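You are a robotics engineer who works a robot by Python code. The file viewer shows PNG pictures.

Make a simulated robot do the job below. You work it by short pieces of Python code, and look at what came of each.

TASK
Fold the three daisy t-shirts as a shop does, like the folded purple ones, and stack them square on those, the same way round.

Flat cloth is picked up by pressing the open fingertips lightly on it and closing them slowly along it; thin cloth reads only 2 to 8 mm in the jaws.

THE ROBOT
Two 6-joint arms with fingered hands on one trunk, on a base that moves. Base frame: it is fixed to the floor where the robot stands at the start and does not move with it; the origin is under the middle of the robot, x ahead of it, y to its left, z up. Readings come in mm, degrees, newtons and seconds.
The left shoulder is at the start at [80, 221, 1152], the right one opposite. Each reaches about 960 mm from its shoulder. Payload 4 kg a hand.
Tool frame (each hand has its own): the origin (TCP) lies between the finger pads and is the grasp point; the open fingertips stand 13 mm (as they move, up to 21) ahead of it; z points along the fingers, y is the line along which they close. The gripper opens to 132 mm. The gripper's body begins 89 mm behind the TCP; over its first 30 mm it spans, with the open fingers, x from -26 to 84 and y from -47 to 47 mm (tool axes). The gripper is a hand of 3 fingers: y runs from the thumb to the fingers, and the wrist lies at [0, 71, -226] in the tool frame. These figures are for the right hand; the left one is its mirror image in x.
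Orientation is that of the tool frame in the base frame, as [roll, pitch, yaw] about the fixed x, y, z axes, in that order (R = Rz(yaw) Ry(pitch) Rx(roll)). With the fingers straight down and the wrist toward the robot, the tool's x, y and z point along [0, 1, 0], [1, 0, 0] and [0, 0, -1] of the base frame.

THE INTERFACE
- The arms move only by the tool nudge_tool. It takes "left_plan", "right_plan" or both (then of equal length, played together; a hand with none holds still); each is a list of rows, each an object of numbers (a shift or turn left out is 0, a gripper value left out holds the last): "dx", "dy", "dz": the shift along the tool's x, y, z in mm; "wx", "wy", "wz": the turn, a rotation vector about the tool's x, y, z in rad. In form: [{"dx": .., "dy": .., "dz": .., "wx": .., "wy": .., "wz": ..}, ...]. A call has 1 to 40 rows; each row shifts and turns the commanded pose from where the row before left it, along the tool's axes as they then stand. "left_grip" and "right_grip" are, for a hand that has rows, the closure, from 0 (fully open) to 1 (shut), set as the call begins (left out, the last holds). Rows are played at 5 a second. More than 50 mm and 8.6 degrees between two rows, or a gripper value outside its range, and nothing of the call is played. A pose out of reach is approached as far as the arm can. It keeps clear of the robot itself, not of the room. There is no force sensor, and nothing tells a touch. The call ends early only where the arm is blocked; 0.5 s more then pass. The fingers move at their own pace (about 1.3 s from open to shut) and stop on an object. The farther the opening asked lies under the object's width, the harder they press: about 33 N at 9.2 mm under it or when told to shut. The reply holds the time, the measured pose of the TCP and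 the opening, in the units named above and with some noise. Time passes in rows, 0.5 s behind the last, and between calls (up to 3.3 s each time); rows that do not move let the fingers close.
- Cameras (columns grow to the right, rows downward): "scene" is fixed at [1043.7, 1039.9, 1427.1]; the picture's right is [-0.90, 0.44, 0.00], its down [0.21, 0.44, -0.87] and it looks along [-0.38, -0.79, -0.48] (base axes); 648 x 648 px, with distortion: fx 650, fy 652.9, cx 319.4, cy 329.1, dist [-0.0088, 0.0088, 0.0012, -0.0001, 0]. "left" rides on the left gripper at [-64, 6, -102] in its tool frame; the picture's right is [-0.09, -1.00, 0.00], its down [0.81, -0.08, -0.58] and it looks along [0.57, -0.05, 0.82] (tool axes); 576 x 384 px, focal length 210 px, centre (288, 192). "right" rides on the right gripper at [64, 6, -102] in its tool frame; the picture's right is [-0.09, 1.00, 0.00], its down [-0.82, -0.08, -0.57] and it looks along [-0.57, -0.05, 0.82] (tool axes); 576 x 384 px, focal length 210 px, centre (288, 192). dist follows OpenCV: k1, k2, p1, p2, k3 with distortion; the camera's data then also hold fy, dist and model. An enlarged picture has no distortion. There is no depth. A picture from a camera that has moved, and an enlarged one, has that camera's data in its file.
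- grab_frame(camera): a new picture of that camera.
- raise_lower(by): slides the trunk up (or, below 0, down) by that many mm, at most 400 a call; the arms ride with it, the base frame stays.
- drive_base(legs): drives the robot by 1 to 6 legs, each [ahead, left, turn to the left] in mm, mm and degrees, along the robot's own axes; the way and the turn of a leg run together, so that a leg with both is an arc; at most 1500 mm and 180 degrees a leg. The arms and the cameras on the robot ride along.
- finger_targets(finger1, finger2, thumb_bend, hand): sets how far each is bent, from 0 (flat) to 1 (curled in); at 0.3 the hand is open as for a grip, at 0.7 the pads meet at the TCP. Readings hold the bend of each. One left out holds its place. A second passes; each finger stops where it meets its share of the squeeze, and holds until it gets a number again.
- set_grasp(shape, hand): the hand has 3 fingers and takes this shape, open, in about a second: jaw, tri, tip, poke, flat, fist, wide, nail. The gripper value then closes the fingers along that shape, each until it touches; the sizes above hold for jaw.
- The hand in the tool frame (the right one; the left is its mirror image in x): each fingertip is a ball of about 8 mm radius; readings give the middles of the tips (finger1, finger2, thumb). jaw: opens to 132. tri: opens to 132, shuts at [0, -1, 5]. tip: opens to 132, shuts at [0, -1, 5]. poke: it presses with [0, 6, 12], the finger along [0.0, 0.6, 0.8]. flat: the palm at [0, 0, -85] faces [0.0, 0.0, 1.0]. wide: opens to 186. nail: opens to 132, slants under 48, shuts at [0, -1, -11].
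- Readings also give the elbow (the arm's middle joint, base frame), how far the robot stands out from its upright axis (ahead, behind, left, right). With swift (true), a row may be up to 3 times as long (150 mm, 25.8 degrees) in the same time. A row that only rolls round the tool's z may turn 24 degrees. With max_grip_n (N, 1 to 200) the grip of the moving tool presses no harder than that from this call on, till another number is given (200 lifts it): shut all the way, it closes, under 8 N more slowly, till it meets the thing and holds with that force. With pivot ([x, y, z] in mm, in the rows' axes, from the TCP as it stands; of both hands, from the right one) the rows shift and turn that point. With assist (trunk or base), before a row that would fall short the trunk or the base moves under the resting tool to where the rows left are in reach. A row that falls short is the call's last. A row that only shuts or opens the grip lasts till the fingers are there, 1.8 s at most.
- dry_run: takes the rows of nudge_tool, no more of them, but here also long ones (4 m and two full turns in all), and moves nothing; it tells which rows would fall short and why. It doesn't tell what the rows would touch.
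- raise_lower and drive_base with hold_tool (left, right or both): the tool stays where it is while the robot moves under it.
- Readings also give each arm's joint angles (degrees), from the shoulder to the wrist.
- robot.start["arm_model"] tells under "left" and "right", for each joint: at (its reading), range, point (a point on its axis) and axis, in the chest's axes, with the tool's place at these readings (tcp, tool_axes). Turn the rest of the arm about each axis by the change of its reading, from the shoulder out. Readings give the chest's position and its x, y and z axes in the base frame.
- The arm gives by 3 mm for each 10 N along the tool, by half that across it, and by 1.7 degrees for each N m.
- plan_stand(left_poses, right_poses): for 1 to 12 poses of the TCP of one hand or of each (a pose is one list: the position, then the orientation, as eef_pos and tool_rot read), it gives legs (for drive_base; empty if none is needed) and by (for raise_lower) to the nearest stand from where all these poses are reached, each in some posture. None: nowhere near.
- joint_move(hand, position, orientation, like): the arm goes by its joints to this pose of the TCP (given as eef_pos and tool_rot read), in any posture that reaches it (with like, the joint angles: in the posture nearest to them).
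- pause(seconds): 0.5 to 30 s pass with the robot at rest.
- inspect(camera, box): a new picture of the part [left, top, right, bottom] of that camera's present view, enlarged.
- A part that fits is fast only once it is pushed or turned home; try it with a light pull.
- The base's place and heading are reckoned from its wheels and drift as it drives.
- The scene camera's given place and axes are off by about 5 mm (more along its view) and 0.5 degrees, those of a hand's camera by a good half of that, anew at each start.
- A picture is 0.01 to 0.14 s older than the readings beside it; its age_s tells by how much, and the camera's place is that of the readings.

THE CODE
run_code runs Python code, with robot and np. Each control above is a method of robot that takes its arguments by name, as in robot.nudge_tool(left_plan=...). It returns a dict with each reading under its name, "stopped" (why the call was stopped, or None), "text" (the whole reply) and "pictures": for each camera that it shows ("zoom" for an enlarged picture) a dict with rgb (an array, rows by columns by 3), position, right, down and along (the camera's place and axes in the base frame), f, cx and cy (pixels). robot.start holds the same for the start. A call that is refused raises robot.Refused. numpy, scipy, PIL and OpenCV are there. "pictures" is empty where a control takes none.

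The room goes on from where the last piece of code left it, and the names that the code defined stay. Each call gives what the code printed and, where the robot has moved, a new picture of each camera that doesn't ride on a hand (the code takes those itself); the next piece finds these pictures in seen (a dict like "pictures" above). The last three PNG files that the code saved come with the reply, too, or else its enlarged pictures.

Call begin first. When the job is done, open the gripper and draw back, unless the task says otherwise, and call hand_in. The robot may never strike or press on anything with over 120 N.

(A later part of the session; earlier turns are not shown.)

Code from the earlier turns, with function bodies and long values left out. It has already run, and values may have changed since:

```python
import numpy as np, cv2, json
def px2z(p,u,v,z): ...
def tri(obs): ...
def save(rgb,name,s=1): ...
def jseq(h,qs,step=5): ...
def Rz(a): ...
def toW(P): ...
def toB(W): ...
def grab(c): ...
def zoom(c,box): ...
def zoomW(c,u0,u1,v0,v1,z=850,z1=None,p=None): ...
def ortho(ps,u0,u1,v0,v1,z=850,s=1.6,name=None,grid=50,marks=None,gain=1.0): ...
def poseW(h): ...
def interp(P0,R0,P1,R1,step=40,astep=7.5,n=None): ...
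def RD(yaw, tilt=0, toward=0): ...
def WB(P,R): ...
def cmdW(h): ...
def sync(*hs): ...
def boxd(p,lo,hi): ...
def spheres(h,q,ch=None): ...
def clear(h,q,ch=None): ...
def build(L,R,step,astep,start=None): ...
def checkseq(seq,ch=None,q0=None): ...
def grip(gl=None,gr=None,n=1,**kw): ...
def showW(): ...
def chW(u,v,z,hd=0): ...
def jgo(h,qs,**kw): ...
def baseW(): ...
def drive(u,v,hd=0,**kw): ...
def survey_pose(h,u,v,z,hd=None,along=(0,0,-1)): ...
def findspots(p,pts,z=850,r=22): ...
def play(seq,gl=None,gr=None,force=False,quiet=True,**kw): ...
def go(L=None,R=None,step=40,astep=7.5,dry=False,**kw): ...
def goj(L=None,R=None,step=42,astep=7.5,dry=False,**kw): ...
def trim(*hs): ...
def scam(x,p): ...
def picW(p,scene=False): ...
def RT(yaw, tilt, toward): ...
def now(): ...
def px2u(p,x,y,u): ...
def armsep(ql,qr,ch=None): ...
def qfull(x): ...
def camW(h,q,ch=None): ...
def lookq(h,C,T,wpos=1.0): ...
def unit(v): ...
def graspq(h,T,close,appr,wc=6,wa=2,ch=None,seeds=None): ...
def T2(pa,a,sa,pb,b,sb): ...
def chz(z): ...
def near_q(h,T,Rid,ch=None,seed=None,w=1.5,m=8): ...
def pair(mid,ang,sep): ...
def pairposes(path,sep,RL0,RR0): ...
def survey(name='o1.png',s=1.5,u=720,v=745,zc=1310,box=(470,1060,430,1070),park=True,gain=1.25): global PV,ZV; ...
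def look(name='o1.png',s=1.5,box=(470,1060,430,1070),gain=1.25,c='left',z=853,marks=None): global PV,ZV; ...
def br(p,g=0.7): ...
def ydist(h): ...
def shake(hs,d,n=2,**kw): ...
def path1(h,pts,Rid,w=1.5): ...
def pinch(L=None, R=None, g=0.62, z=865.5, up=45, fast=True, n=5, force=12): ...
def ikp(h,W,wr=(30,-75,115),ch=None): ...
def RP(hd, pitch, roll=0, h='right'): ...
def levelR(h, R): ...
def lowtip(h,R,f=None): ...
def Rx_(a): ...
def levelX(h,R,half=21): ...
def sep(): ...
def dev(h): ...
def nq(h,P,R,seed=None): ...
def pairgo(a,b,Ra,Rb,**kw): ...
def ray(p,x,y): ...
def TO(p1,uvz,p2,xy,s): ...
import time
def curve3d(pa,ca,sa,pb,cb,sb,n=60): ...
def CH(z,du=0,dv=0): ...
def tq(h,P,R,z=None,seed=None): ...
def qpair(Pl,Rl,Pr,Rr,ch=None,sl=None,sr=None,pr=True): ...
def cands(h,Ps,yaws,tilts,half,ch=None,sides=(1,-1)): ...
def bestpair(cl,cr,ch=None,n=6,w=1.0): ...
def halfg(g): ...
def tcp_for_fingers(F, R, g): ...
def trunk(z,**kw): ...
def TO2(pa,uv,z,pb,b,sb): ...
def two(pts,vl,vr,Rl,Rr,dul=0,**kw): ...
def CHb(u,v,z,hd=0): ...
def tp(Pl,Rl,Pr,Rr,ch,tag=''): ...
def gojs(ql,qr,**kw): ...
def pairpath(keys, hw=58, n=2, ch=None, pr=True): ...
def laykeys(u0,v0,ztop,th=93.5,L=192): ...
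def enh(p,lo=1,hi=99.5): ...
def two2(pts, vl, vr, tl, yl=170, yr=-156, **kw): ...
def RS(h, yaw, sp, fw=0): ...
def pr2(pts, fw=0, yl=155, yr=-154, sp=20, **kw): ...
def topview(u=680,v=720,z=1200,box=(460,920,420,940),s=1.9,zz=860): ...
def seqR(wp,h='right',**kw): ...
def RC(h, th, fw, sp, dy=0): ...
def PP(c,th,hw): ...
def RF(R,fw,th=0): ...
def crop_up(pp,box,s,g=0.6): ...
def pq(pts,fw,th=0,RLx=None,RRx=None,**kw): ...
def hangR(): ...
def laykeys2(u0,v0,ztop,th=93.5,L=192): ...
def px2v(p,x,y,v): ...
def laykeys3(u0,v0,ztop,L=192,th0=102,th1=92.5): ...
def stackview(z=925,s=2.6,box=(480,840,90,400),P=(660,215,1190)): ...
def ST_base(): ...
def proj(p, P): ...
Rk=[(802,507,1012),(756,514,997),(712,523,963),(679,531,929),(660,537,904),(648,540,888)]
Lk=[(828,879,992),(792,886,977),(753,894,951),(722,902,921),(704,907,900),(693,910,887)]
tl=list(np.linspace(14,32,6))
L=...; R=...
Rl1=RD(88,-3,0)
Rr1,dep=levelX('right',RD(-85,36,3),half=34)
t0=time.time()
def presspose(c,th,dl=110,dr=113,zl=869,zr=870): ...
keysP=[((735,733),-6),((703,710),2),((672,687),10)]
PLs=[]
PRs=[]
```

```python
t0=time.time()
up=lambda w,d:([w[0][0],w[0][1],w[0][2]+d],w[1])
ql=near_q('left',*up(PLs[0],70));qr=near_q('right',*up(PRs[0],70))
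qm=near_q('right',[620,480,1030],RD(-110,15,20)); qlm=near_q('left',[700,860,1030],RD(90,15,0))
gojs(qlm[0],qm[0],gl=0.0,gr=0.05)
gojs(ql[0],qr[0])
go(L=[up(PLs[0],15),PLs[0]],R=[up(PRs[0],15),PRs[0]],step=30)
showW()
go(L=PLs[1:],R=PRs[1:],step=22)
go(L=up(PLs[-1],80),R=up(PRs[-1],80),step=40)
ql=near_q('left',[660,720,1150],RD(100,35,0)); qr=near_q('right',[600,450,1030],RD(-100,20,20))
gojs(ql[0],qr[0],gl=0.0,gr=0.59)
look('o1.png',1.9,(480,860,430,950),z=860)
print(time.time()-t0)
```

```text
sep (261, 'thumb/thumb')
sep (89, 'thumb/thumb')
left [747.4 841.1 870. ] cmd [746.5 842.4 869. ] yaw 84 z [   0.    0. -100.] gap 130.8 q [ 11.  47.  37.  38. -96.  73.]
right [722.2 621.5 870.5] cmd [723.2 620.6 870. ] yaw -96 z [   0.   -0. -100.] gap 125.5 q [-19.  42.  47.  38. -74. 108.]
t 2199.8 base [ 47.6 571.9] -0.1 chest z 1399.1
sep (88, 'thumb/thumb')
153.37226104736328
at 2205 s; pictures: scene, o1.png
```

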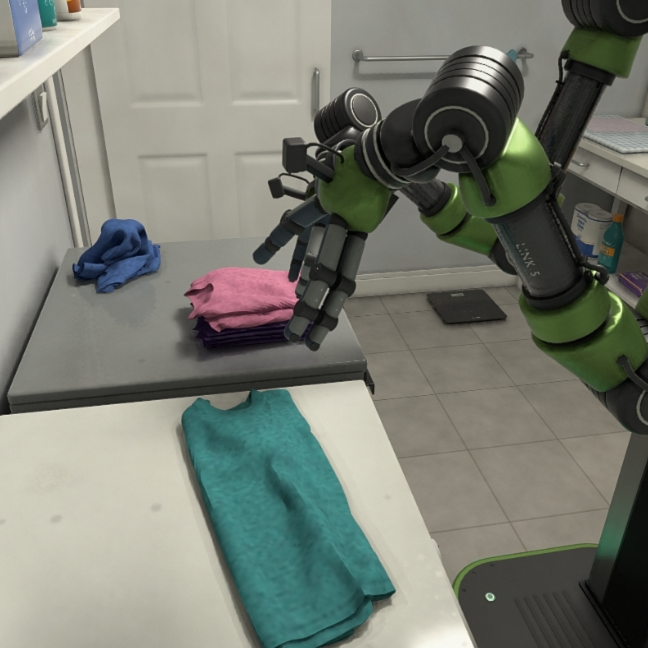

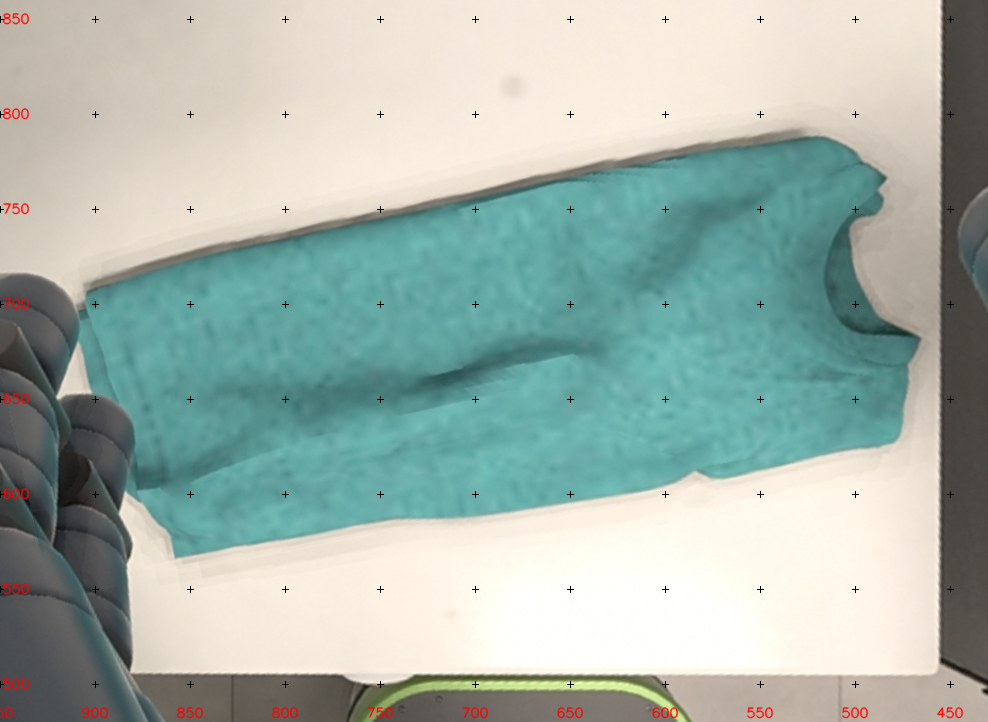

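```python
Rl1=RD(101,-3,0); Rr1,dep=levelX('right',RD(-71,36,18),half=34);print(dep)
print('pick');pairpath([(672,690.5,866,10.5,Rl1,Rr1),(672,690.5,910,10.5,Rl1,Rr1)],hw=47,ch=CH(1400,0,0))
rot2=[(672,690,1070,10.5,Rl1,Rr1),(670,690,1115,16,RD(108,2,0),RD(-66,39,20)),(668,688,1160,34,RD(124,6,0),RD(-52,42,30)),(668,688,1180,55,RD(141,10,0),RD(-35,44,42)),(672,688,1182,75,RD(156,15,0),RD(-20,46,48)),(680,688,1182,93,RD(166,20,0),RD(-10,47,50))]
print('rot');pairpath(rot2,hw=47,ch=CH(1560,0,0))
def laykeys4(u0,v0,ztop,L=192,th0=100,th1=92.5):
    ks=[]
    for du,dz,tl,tr,tw,f in((150,L+40,22,48,48,.6),(180,L+8,22,50,44,1),(170,L-10,23,50,44,1),(135,L-42,25,50,46,.8),(83,L-82,28,50,46,.5),(37,L-126,32,51,45,.2),(12,44,34,52,43,0),(0,27,36,53,42,0)):
        ks.append((u0+du,round(v0+du*np.tan(np.radians(th1-90))),ztop+dz,th1+f*(th0-th1),RD(166,tl,0),RD(-10,tr,tw)))
    return ks
for zc in (1560,1520):
    print('land',zc);pairpath(laykeys4(559,228,930),hw=47,ch=CH(zc,13,-455))
```

```text
14.59856393065441
pick
(672, 690.5, 866, 10.5) L [ -2  35  57  39 -85 104] e0 a0 (51, 'fing/tops') R [-33  12  87  26 -60  89] e0 a0 (37, 'thumb/tops') (25, 'hand/cam')
(672, 690.5, 910, 10.5) L [ -2  35  65  39 -91 109] e0 a0 (95, 'fing/tops') R [-33  12  93  25 -66  92] e0 a0 (81, 'thumb/tops') (25, 'hand/cam')
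rot
(672, 690, 1070, 10.5) L [ -2  35  65  39 -91 109] e0 a0 (45, 'wrist/shelf') R [-33  12  93  25 -66  92] e0 a0 (222, 'cam/shelf') (25, 'hand/cam')
(670, 690, 1115, 16) L [ -2  31  79  37 -91 117] e0 a0 (73, 'wrist/shelf') R [-28  12 100  36 -75  83] e0 a0 (206, 'cam/shelf') (19, 'hand/cam')
(668, 688, 1160, 34) L [ -2  27  93  31 -88 132] e0 a0 (68, 'cam/shelf') R [-23  14 104  43 -88  71] e0 a1 (197, 'cam/shelf') (19, 'hand/cam')
(668, 688, 1180, 55) L [ -3  22 104  23 -82 147] e0 a0 (92, 'cam/shelf') R [ -18   19  100   49 -101   57] e0 a1 (180, 'wrist/shelf') (19, 'hand/cam')
(672, 688, 1182, 75) L [ -4  16 110  13 -74 160] e0 a1 (121, 'thumb/shelf') R [ -16   23   95   48 -107   42] e0 a2 (152, 'wrist/shelf') (21, 'hand/cam')
(680, 688, 1182, 93) L [ -4  11 115  10 -66 164] e0 a5 (130, 'thumb/shelf') R [ -16   25   91   44 -107   31] e0 a5 (135, 'wrist/shelf') (22, 'hand/cam')
land 1560
(709, 235, 1162, 97.0) L [ -4  10 111  10 -60 164] e0 a4 (121, 'thumb/shelf') R [ -16   28   84   42 -106   27] e0 a1 (96, 'wrist/shelf') (19, 'hand/cam')
(739, 236, 1130, 100.0) L [ -4  13 102  10 -54 164] e0 a3 (109, 'hand/shelf') R [-16  30  75  39 -98  21] e0 a1 (79, 'wrist/shelf') (15, 'hand/cam')
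(729, 235, 1112, 100.0) L [ -4  10 103  10 -50 164] e0 a3 (128, 'hand/shelf') R [-16  28  75  38 -97  20] e0 a1 (92, 'wrist/shelf') (15, 'hand/cam')
(694, 234, 1080, 98.5) L [ -5   3 105   9 -44 164] e0 a2 (178, 'hand/shelf') R [-16  22  79  40 -96  19] e0 a1 (131, 'wrist/shelf') (18, 'hand/cam')
(642, 232, 1040, 96.25) L [ -6  -7 107   9 -33 164] e0 a2 (198, 'fing/tops') R [-18  14  85  39 -93  18] e0 a1 (188, 'thumb/tops') (19, 'hand/cam')
(596, 230, 996, 94.0) L [ -7 -15 105  16 -19 156] e0 a3 (149, 'fing/tops') R [-20   6  87  39 -86  16] e0 a1 (142, 'thumb/tops') (21, 'hand/cam')
(571, 229, 974, 92.5) L [ -7 -19 104  24 -15 148] e0 a4 (126, 'fing/tops') R [-22   1  89  37 -81  15] e0 a1 (118, 'thumb/tops') (21, 'hand/cam')
(559, 228, 957, 92.5) L [ -6 -19 102  36 -15 137] e0 a7 (110, 'fing/tops') R [-23  -1  88  37 -77  14] e0 a1 (100, 'thumb/tops') (22, 'hand/cam')
land 1520
(709, 235, 1162, 97.0) L [ -4  13 115  10 -66 164] e0 a5 (121, 'thumb/shelf') R [ -16   28   90   43 -107   31] e0 a4 (109, 'wrist/shelf') (20, 'hand/cam')
(739, 236, 1130, 100.0) L [ -4  15 107  10 -60 164] e0 a4 (109, 'hand/shelf') R [ -16   32   79   39 -103   24] e0 a1 (79, 'wrist/shelf') (15, 'hand/cam')
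(729, 235, 1112, 100.0) L [ -4  12 107  10 -56 164] e0 a3 (129, 'hand/shelf') R [ -16   29   80   39 -101   23] e0 a1 (92, 'wrist/shelf') (15, 'hand/cam')
(694, 234, 1080, 98.5) L [ -5   4 110  10 -50 164] e0 a3 (178, 'hand/shelf') R [ -16   23   84   40 -100   23] e0 a1 (131, 'wrist/shelf') (19, 'hand/cam')
(642, 232, 1040, 96.25) L [ -6  -6 113   9 -40 164] e0 a2 (197, 'fing/tops') R [-18  14  91  40 -98  22] e0 a1 (188, 'thumb/tops') (20, 'hand/cam')
(596, 230, 996, 94.0) L [ -7 -16 112  11 -26 162] e0 a3 (149, 'fing/tops') R [-20   6  94  39 -91  20] e0 a1 (142, 'thumb/tops') (21, 'hand/cam')
(571, 229, 974, 92.5) L [ -7 -20 111  16 -18 156] e0 a3 (124, 'fing/tops') R [-22   1  96  37 -86  19] e0 a1 (118, 'thumb/tops') (21, 'hand/cam')
(559, 228, 957, 92.5) L [ -8 -20 110  12 -21 161] e0 a7 (112, 'fing/tops') R [-23  -2  95  37 -82  18] e0 a1 (100, 'thumb/tops') (18, 'hand/cam')
at 2205 s; pictures: none, as the robot has not moved
```

```python
t0=time.time()
PL=np.array([718.2,699.2]);PR=np.array([626,682.2])
ql=near_q('left',[*PL,915],Rl1); qm=near_q('right',[560,560,980],RD(-90,30,12))
gojs(ql[0],qm[0],gl=0.59,gr=0.59)
go(L=([*PL,915],Rl1),R=([*PR,915],Rr1))
go(L=([*PL,865],Rl1),R=([*PR,866.5],Rr1),step=18)
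grip(gl=1.0,gr=1.0,n=6,max_grip_n=20)
print(ydist('left'),ydist('right'))
go(L=([*PL,905],Rl1),R=([*PR,906],Rr1),step=20)
print(ydist('left'),ydist('right'))
if max(ydist('left'))>14 and max(ydist('right'))>14:
    trunk(1560)
    sl,sr,w=pairpath(rot2[1:],hw=46.5,pr=False);print(w)
    if w>10 and go(L=sl,R=sr,dry=True): go(L=sl,R=sr,step=25,astep=6)
print(ydist('left'),ydist('right'))
z1=zoom('scene',[120,180,400,520]);save(enh(z1),'z.png')
pl=grab('left');save(br(pl,0.7),'l.png',2)
pr_=grab('right');save(br(pr_,0.7),'r.png',2)
print(time.time()-t0)
```

```text
sep (120, 'fore/hand')
[32.3 30.3] [26.  32.7]
[22.3 20.2] [15.  20.7]
18
True {'left': {'n': 13, 'err': 0.0, 'margin': (8, 12), 'clear': (58, 'wrist/shelf'), 'q': [-4, 11, 0, 115, 10, -66, 164]}, 'right': {'n': 13, 'err': 0.0, 'margin': (8, 10), 'clear': (136, 'wrist/shelf'), 'q': [-16, 25, 0, 92, 44, -107, 31]}}
[19.5 19.2] [12.5 18.1]
582.9423525333405
at 2224 s; pictures: scene, z.png, l.png, r.png
```

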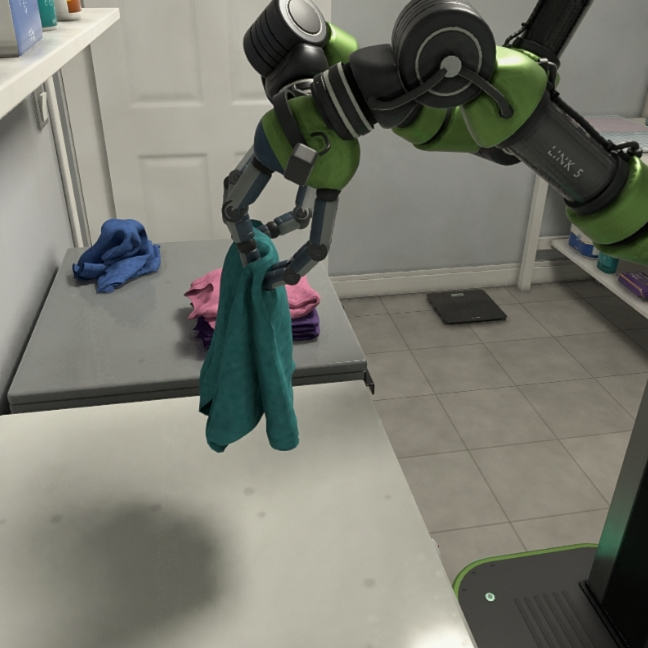

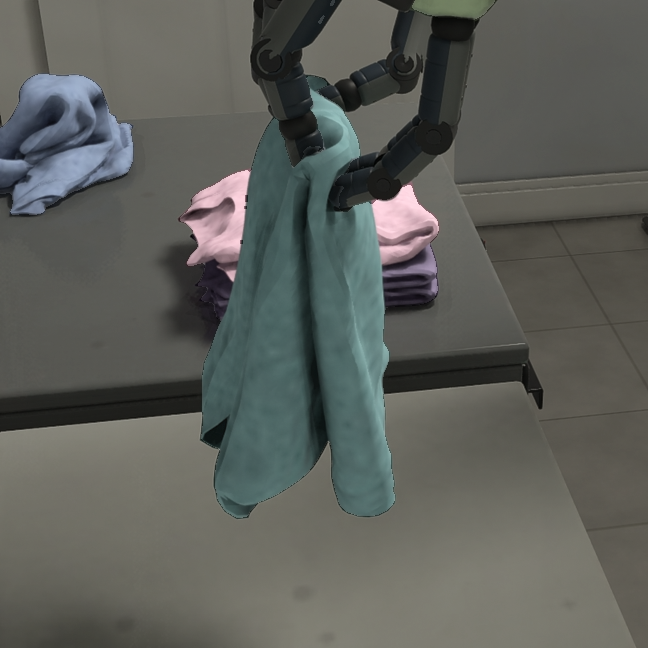

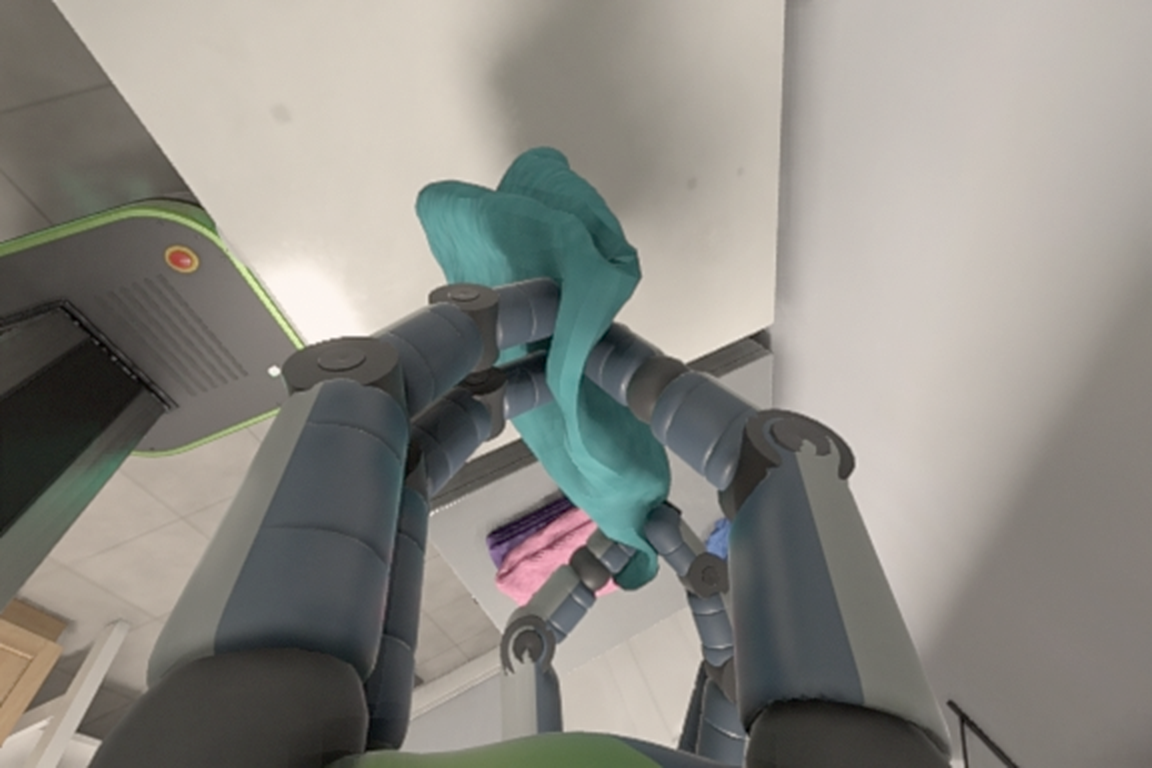

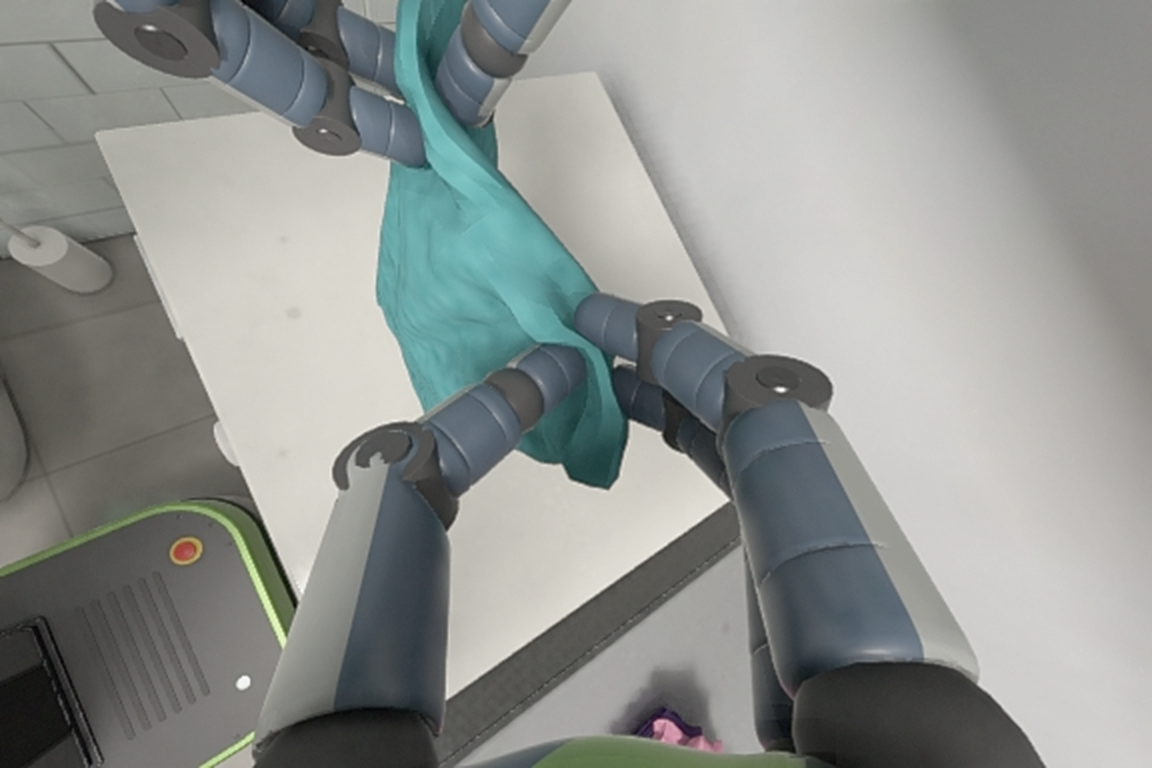

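```python
t0=time.time()
print('hem L',tri([(z1,365,505),(pl,428/2,195/2)]),'collar L',tri([(z1,240,510),(pl,545/2,152/2)]))
drive(62,126)
showW()
z1=zoom('scene',[150,130,370,350]);save(br(z1,0.75),'z.png')
pl=grab('left');save(br(pl,0.7),'l.png',2)
pr_=grab('right');save(br(pr_,0.7),'r.png',2)
print(time.time()-t0)
```

```text
hem L (array([662.5, 766. , 994.1]), [0.4, 0.4]) collar L (array([ 732.6,  769.7, 1004.9]), [3.6, 3.6])
base [ 59.5 115.9  -0.1]
left [ 691.5  275.5 1182.9] cmd [ 691.5  275.5 1182.9] yaw 159 z [ 35.  -3. -93.] gap 4.3 q [ -4.  11. 115.  11. -67. 164.]
right [ 696.3  181.9 1182.3] cmd [ 696.3  181.9 1182.3] yaw -24 z [ 53.  55. -64.] gap 0.0 q [ -16.   24.   93.   45. -107.   31.]
t 2227.6 base [ 59.5 115.9] -0.1 chest z 1558.4
128.33053922653198
at 2228 s; pictures: scene, z.png, l.png, r.png
```

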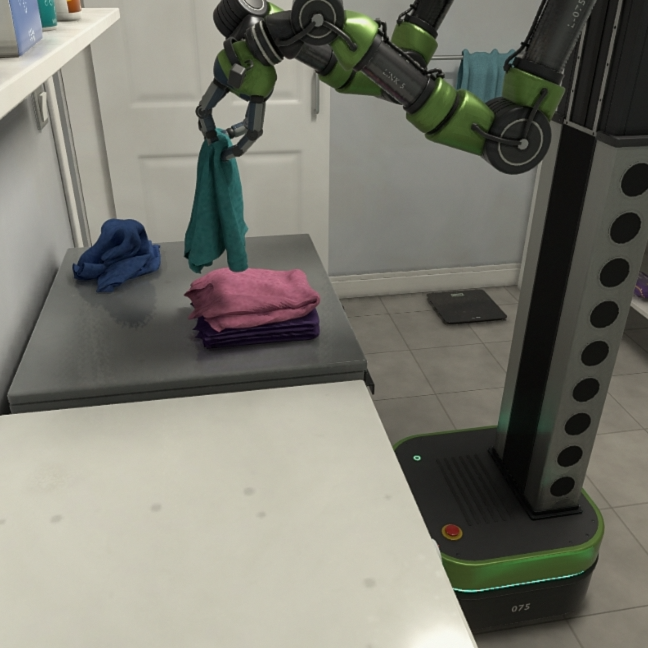

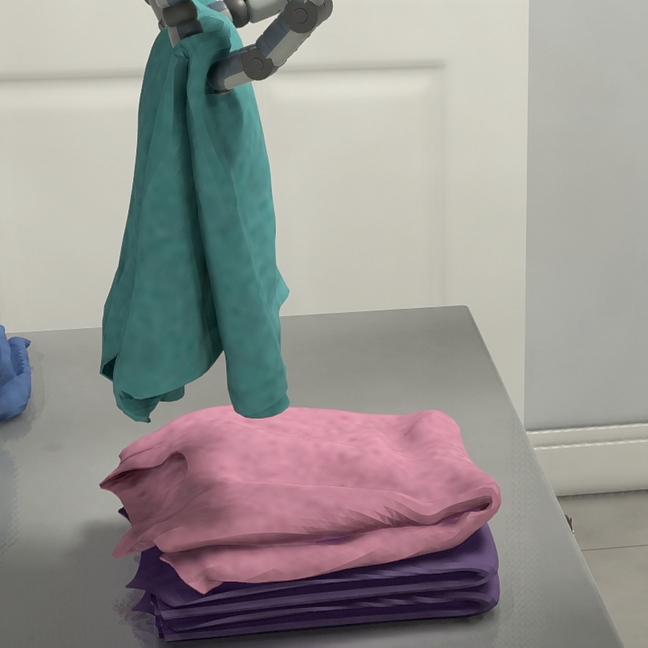

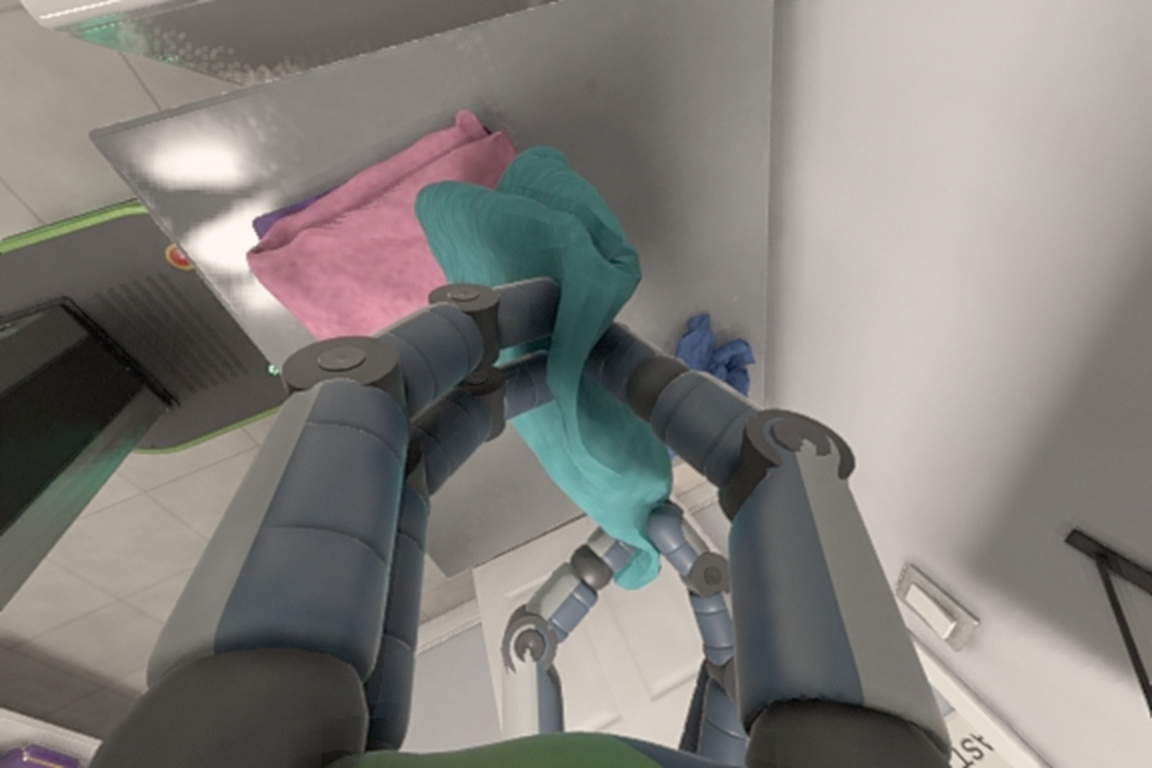

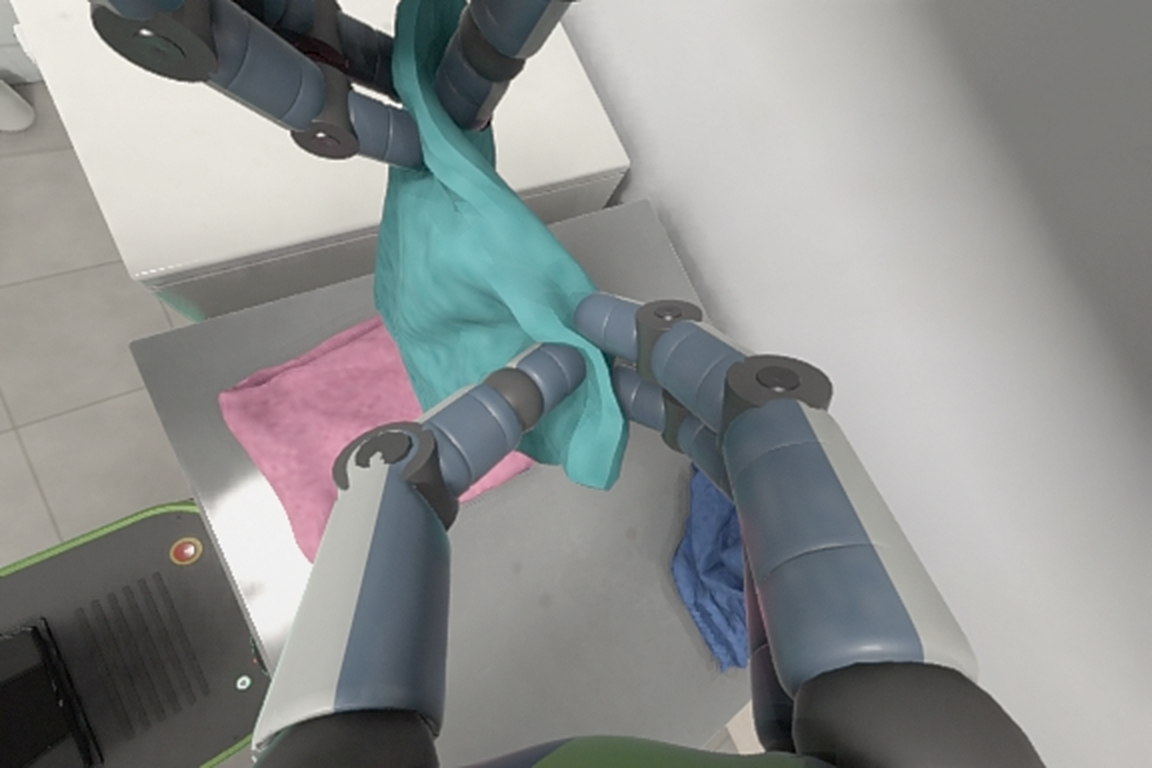

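```python
print('fold L',tri([(pl,248/2,258/2),(pr_,220/2,398/2)]),tri([(pl,248/2,258/2),(z1,500,490)]))
for nm,p_,xy in [('foldL',pl,(248,258)),('shL',pl,(503,133)),('hemL',pl,(465,112)),('foldL r',pr_,(220,398)),('edgeR',pr_,(465,503)),('shR',pr_,(530,468)),('foldR~',pr_,(308,560))]:
    print(nm,[np.round(px2z(p_,xy[0]/2,xy[1]/2,z)[:2]) for z in (915,925,935)])
print('hem L',tri([(z1,258,410),(pl,428/2,195/2)]),'collar L',tri([(z1,138,415),(pl,545/2,152/2)]))
print('hem R',px2v(z1,289,293,150),'collar R',px2v(z1,103,372,200))
for xy in [(250,407),(330,412),(430,412)]: print(px2v(z1,*xy,185))
```

```text
fold L (array([539. , 295.9, 904.3]), [0.4, 0.4]) (array([541.4, 298.3, 924.4]), [4.1, 4.1])
foldL [array([542., 297.]), array([546., 299.]), array([550., 300.])]
shL [array([747., 321.]), array([745., 322.]), array([743., 322.])]
hemL [array([725., 341.]), array([723., 341.]), array([722., 341.])]
foldL r [array([542., 292.]), array([545., 289.]), array([548., 286.])]
edgeR [array([667., 139.]), array([666., 140.]), array([666., 141.])]
shR [array([729., 140.]), array([727., 140.]), array([725., 141.])]
foldR~ [array([551., 156.]), array([554., 156.]), array([557., 157.])]
hem L (array([676.2, 307.6, 991.8]), [0.2, 0.2]) collar L (array([746.9, 310.5, 996.7]), [5.1, 5.1])
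hem R [ 646.  150. 1001.] collar R [763. 200. 976.]
[676. 185. 940.]
[626. 185. 933.]
[562. 185. 928.]
at 2228 s; pictures: none, as the robot has not moved
```

```python
t0=time.time()
ks=laykeys4(561,226,930,L=190,th0=102,th1=93)
ks[1]=(746,)+ks[1][1:];ks[2]=(735,)+ks[2][1:]
sl,sr,w=pairpath(ks,hw=46.5,pr=False);print(w)
if w>10 and go(L=sl,R=sr,dry=True): go(L=sl,R=sr,step=33)
z1=zoom('scene',[160,190,350,380]);save(br(z1,0.75),'z.png')
pl=grab('left');save(br(pl,0.7),'l.png',2)
pr_=grab('right');save(br(pr_,0.7),'r.png',2)
print(time.time()-t0)
```

```text
13
True {'left': {'n': 12, 'err': 0.1, 'margin': (8, 0), 'clear': (105, 'hand/shelf'), 'q': [-6, -20, 0, 102, 37, -15, 135]}, 'right': {'n': 12, 'err': 0.0, 'margin': (9, 0), 'clear': (71, 'wrist/shelf'), 'q': [-23, 0, 0, 88, 37, -77, 14]}}
256.2257945537567
at 2232 s; pictures: scene, z.png, l.png, r.png
```

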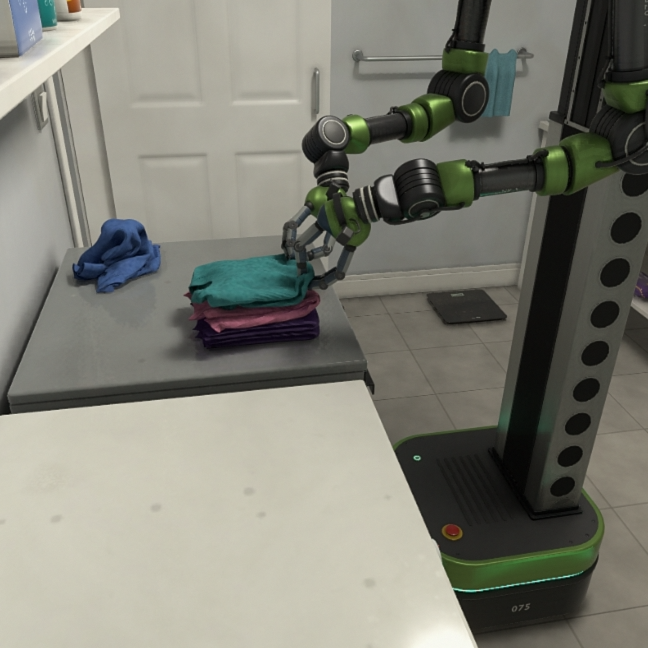

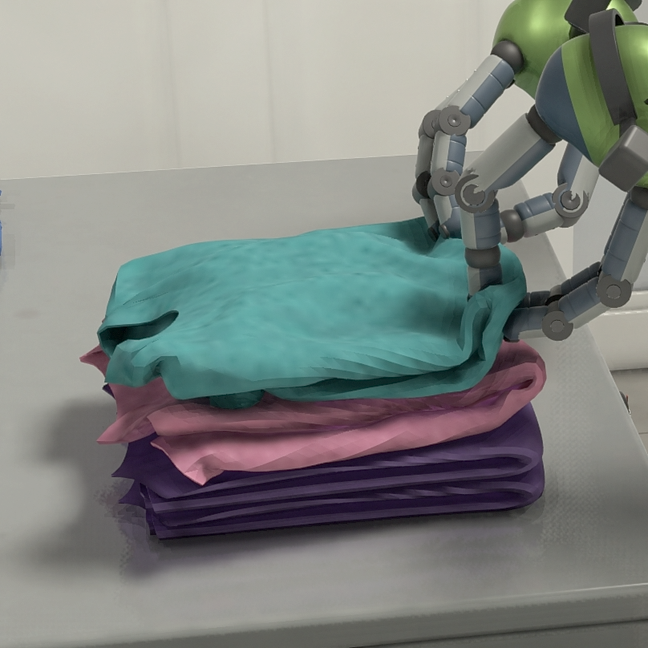

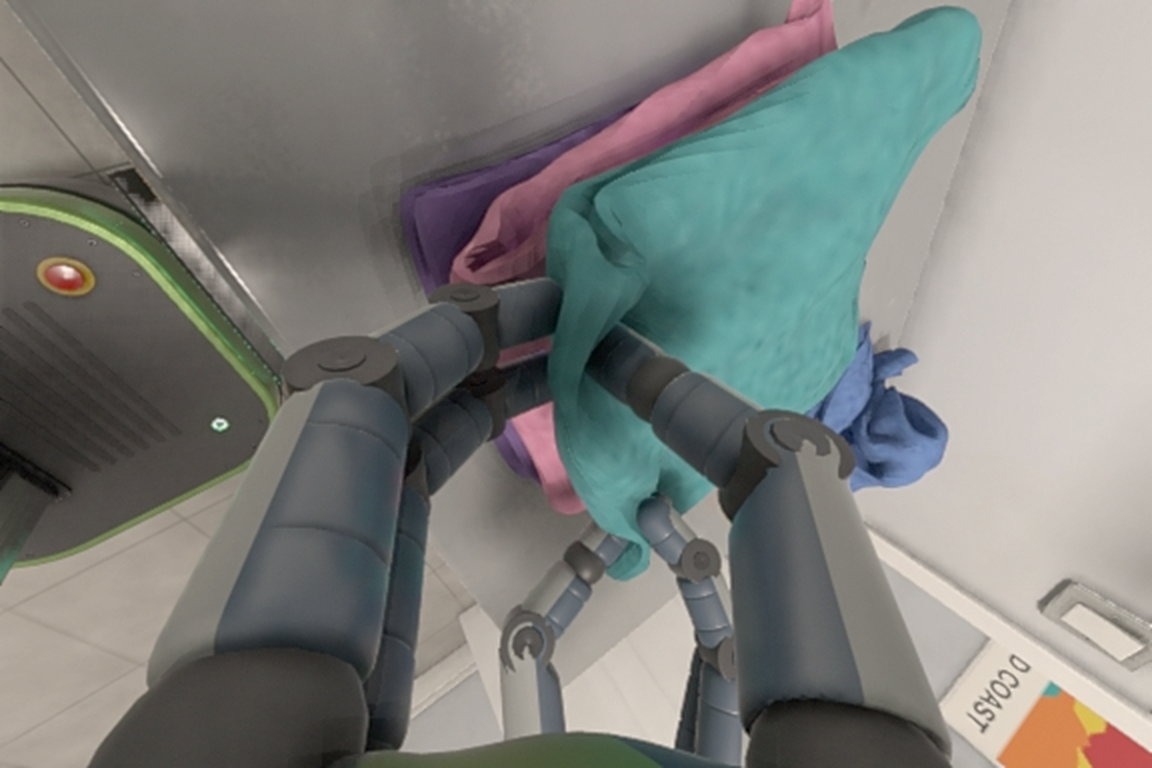

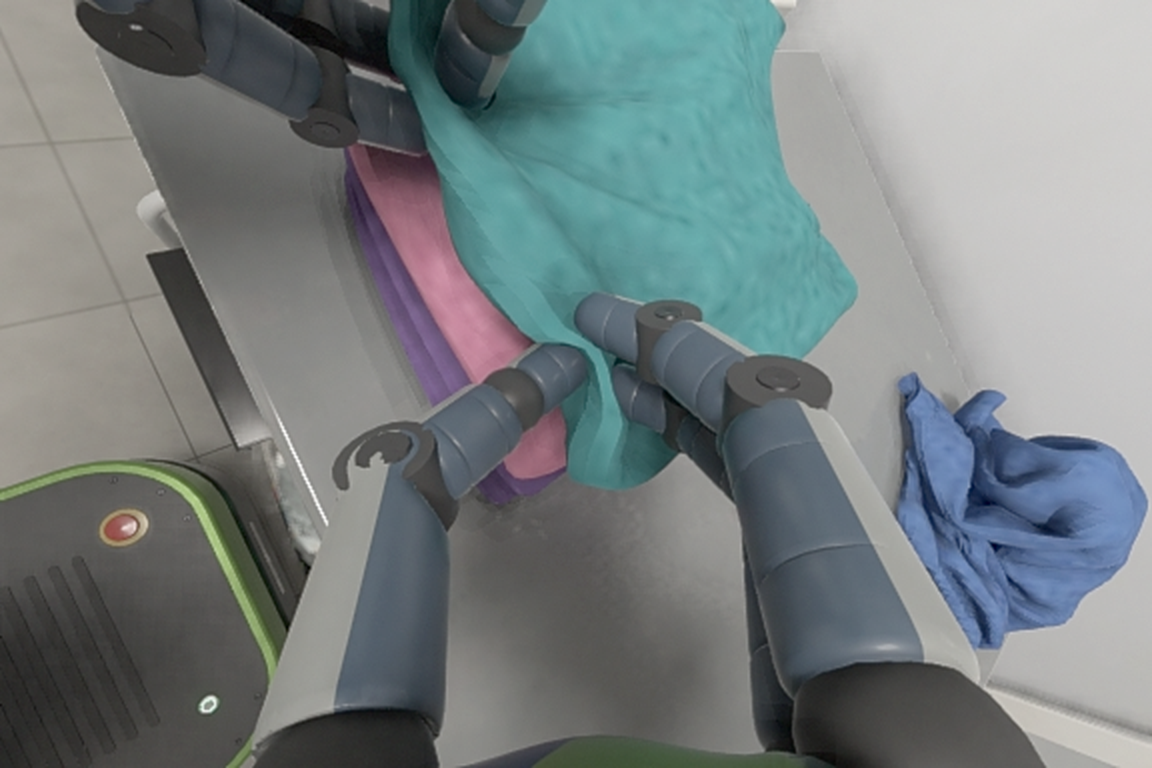

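```python
t0=time.time()
Pl,Al=sl[-1];Pr,Ar=sr[-1]
grip(gl=0.70,gr=0.70,n=2)
L=[(Pl+np.array(d),Al) for d in ([-6,0,18],[-18,3,45],[-25,20,90])]
R=[(Pr+np.array(d),Ar) for d in ([-6,-2,18],[-18,-8,45],[-25,-25,90])]
if go(L=L,R=R,dry=True): go(L=L,R=R,step=50)
z1=zoom('scene',[160,190,350,380]);save(br(z1,0.75),'z.png')
stackview(z=958,P=(660,215,1220))
print(time.time()-t0)
```

```text
True {'left': {'n': 4, 'err': 0.0, 'margin': (3, 3), 'clear': (128, 'fing/tops'), 'q': [-2, -25, 0, 122, 27, -29, 145]}, 'right': {'n': 4, 'err': 0.0, 'margin': (22, 3), 'clear': (118, 'thumb/tops'), 'q': [-21, -6, 0, 109, 37, -91, 22]}}
sep (66, 'hand/cam')
228.48349618911743
at 2239 s; pictures: scene, z.png, o1.png
```

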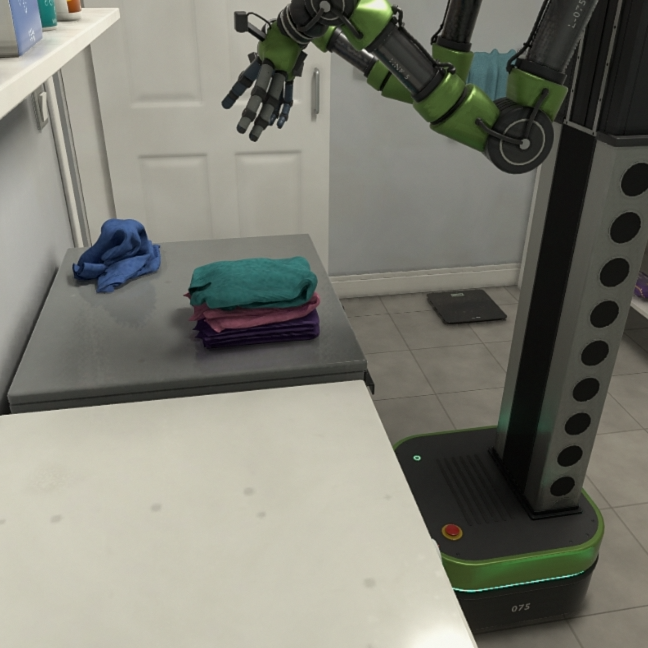

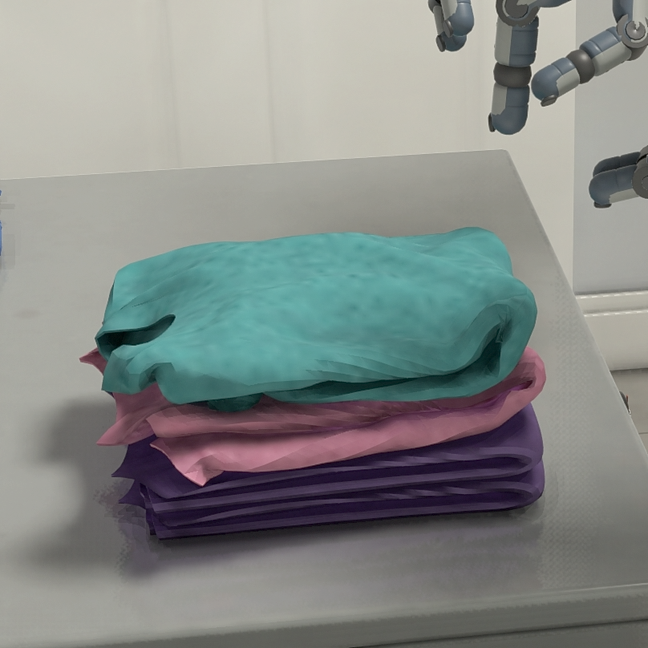

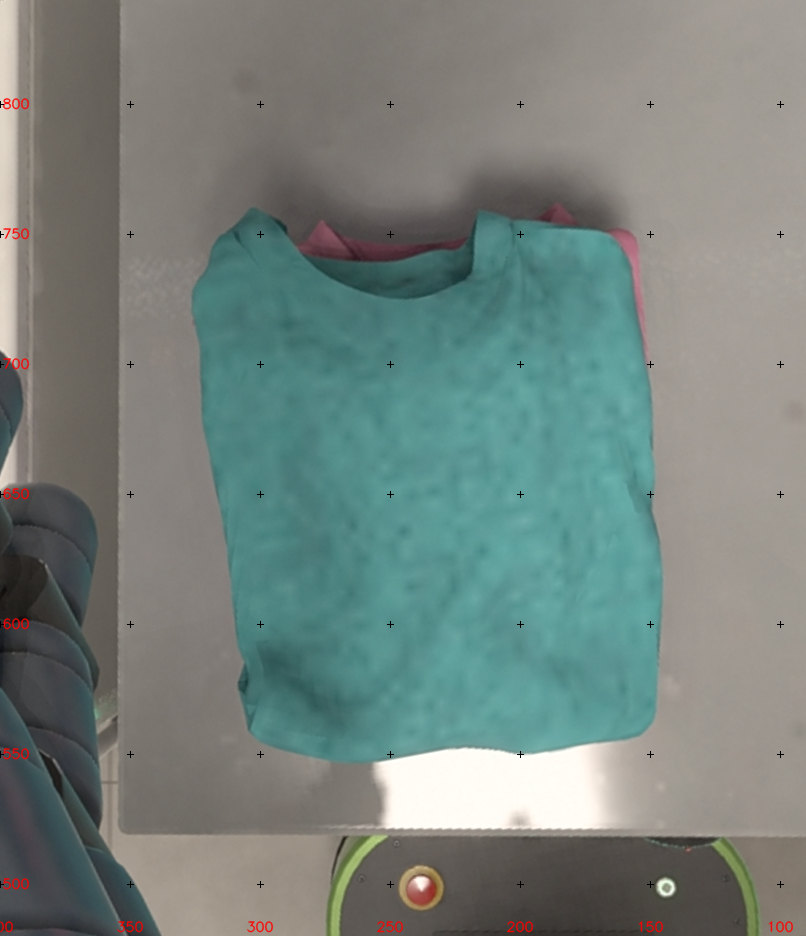

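```python
t0=time.time()
ql=near_q('left',[520,480,1230],RD(140,20,0))
qr=near_q('right',[860,-70,1070],RD(-90,35,0));print(qr[2:],clear('right',qr[0]))
gojs(ql[0],qr[0],gl=0.7,gr=0.0)
pr_=grab('right');save(br(pr_,0.7),'r.png',2)
zr=zoomW('right',810,1040,-200,90,z=880);save(enh(zr),'z.png',2)
z1=zoom('scene',[60,200,170,310]);save(enh(z1),'z2.png')
print(time.time()-t0)
```

```text
(np.float64(6.119105220296683e-05), np.float64(0.6490135676762236)) (49, 'wrist/shelf')
sep (317, 'elbow/elbow')
16.812841653823853
at 2241 s; pictures: scene, r.png, z.png, z2.png
```

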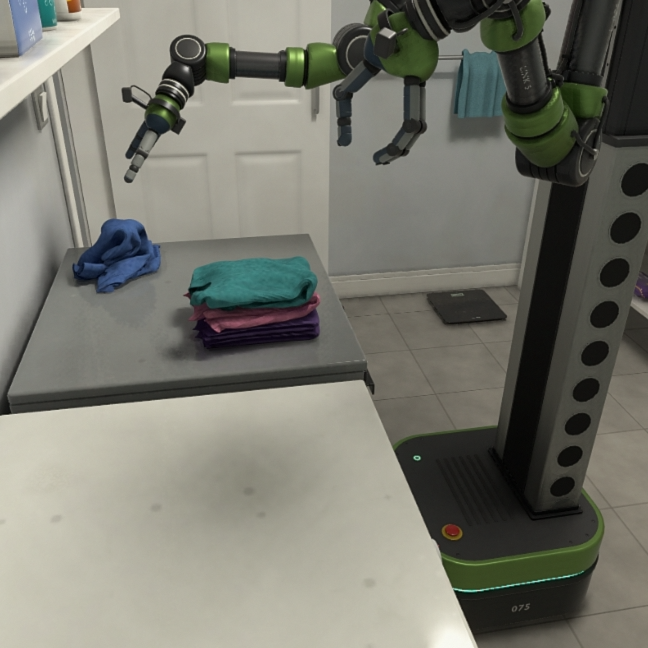

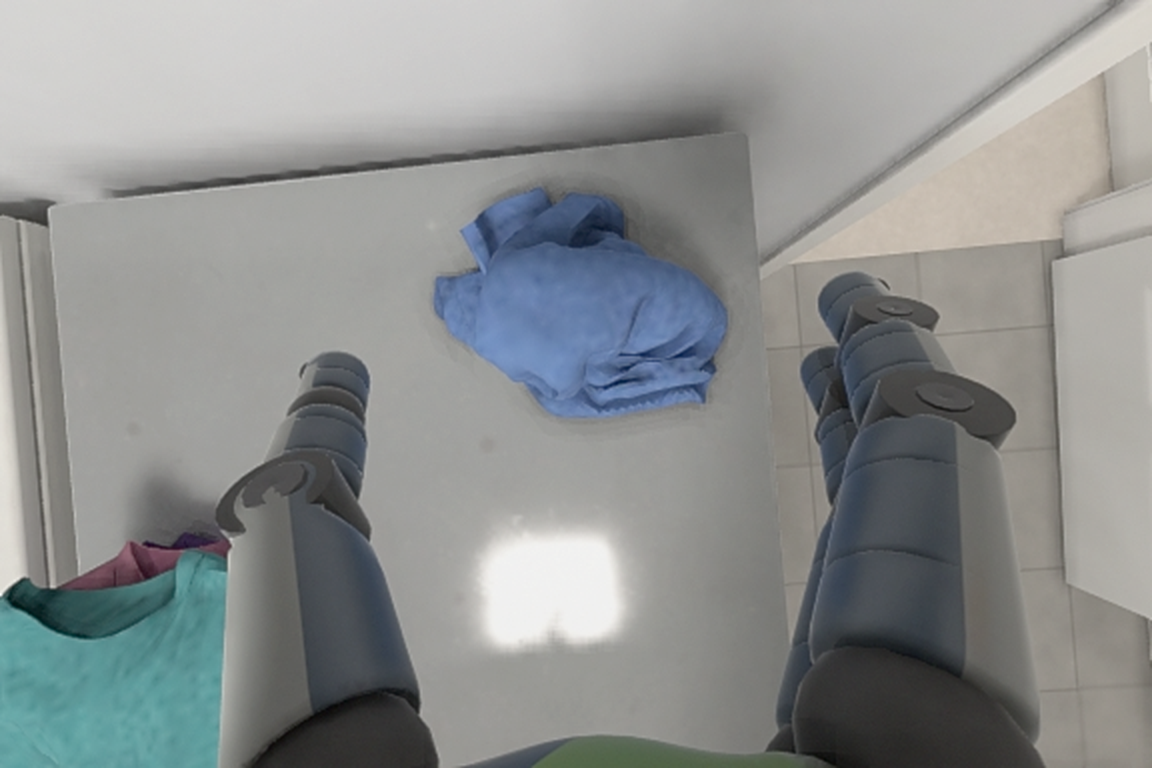

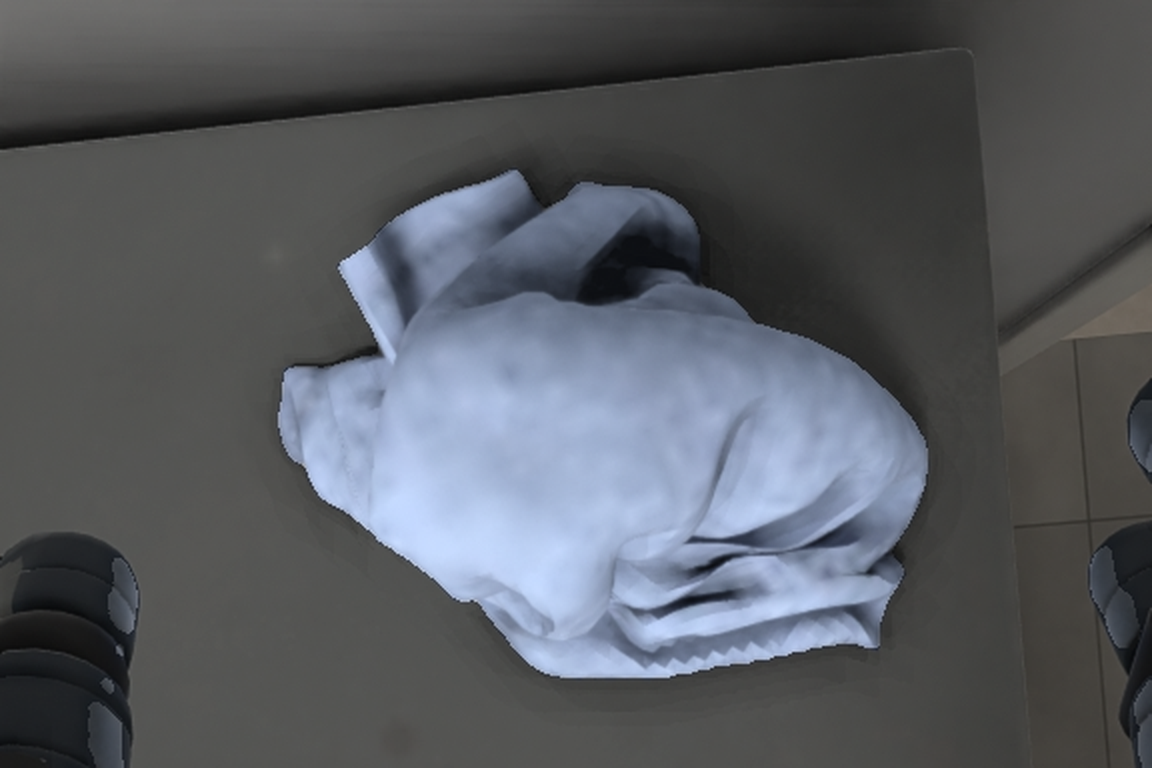

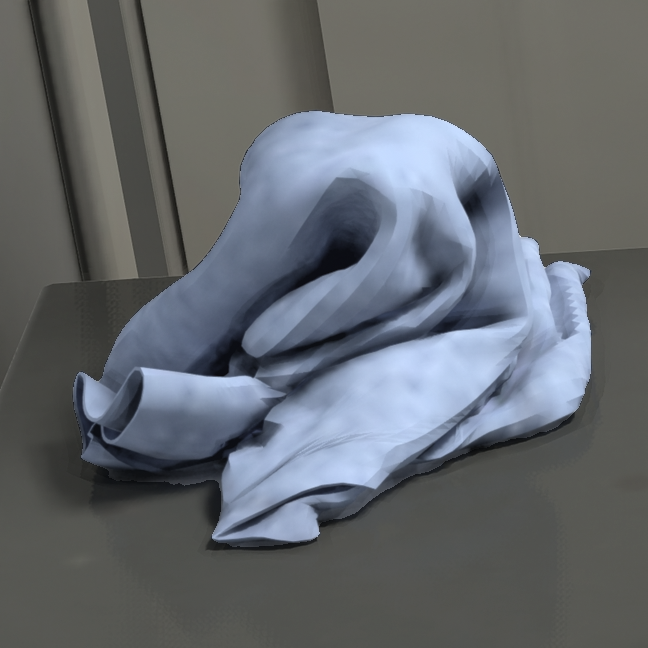

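```python
print('tip',tri([(zr,285/2,370/2),(z1,213,539)]))
for xy in [(285,370),(328,370),(385,355),(345,440),(365,510),(300,460),(380,450)]: print(xy,np.round(px2z(zr,xy[0]/2,xy[1]/2,862)))
for zc,du in [(1400,35),(1330,35),(1330,0)]:
    for nm,Rw in [('-160,0',RD(-160)),('-160,8',RD(-160,8,0)),('-60,30',levelX('right',RD(-60,30,20))[0]),('-45,30',levelX('right',RD(-45,32,40))[0])]:
        ch=CH(zc,du,0);q,A,e,a=near_q('right',[930,32,866],Rw,ch);print(zc,du,nm,np.round(q),round(e),round(a),clear('right',q,ch))
```

```text
tip (array([950.7,  50.2, 851.2]), [0.5, 0.5])
(285, 370) [947.  46. 862.]
(328, 370) [946.  31. 862.]
(385, 355) [949.  10. 862.]
(345, 440) [920.  27. 862.]
(365, 510) [894.  22. 862.]
(300, 460) [914.  44. 862.]
(380, 450) [915.  14. 862.]
1400 35 -160,0 [ -9.  53.   0.  18.  24. -17. 149.] 0 16 (36, 'fing/tops')
1400 35 -160,8 [-10.  53.   0.  18.  24. -17. 148.] 0 9 (36, 'fing/tops')
1400 35 -60,30 [ -7.  53.   0.  18.  44. -53.  37.] 0 12 (27, 'thumb/tops')
1400 35 -45,30 [ -6.  52.   0.  18.  43. -56.  25.] 0 16 (20, 'thumb/tops')
1330 35 -160,0 [ -9.  61.   0.  18.  13. -35. 161.] 0 5 (47, 'fing/tops')
1330 35 -160,8 [-10.  55.   0.  30.  11. -38. 162.] 0 1 (44, 'fing/tops')
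1330 35 -60,30 [ -5.  58.   0.  23.  40. -72.  47.] 0 1 (37, 'thumb/tops')
1330 35 -45,30 [ -4.  60.   0.  18.  41. -75.  31.] 0 4 (32, 'thumb/tops')
1330 0 -160,0 [ -9.  59.   0.  18.  19. -22. 154.] 0 17 (35, 'fing/tops')
1330 0 -160,8 [ -9.  59.   0.  18.  19. -22. 153.] 0 9 (35, 'fing/tops')
1330 0 -60,30 [ -6.  59.   0.  18.  42. -58.  41.] 0 12 (27, 'thumb/tops')
1330 0 -45,30 [ -5.  58.   0.  18.  42. -61.  29.] 0 16 (20, 'thumb/tops')
at 2241 s; pictures: none, as the robot has not moved
```

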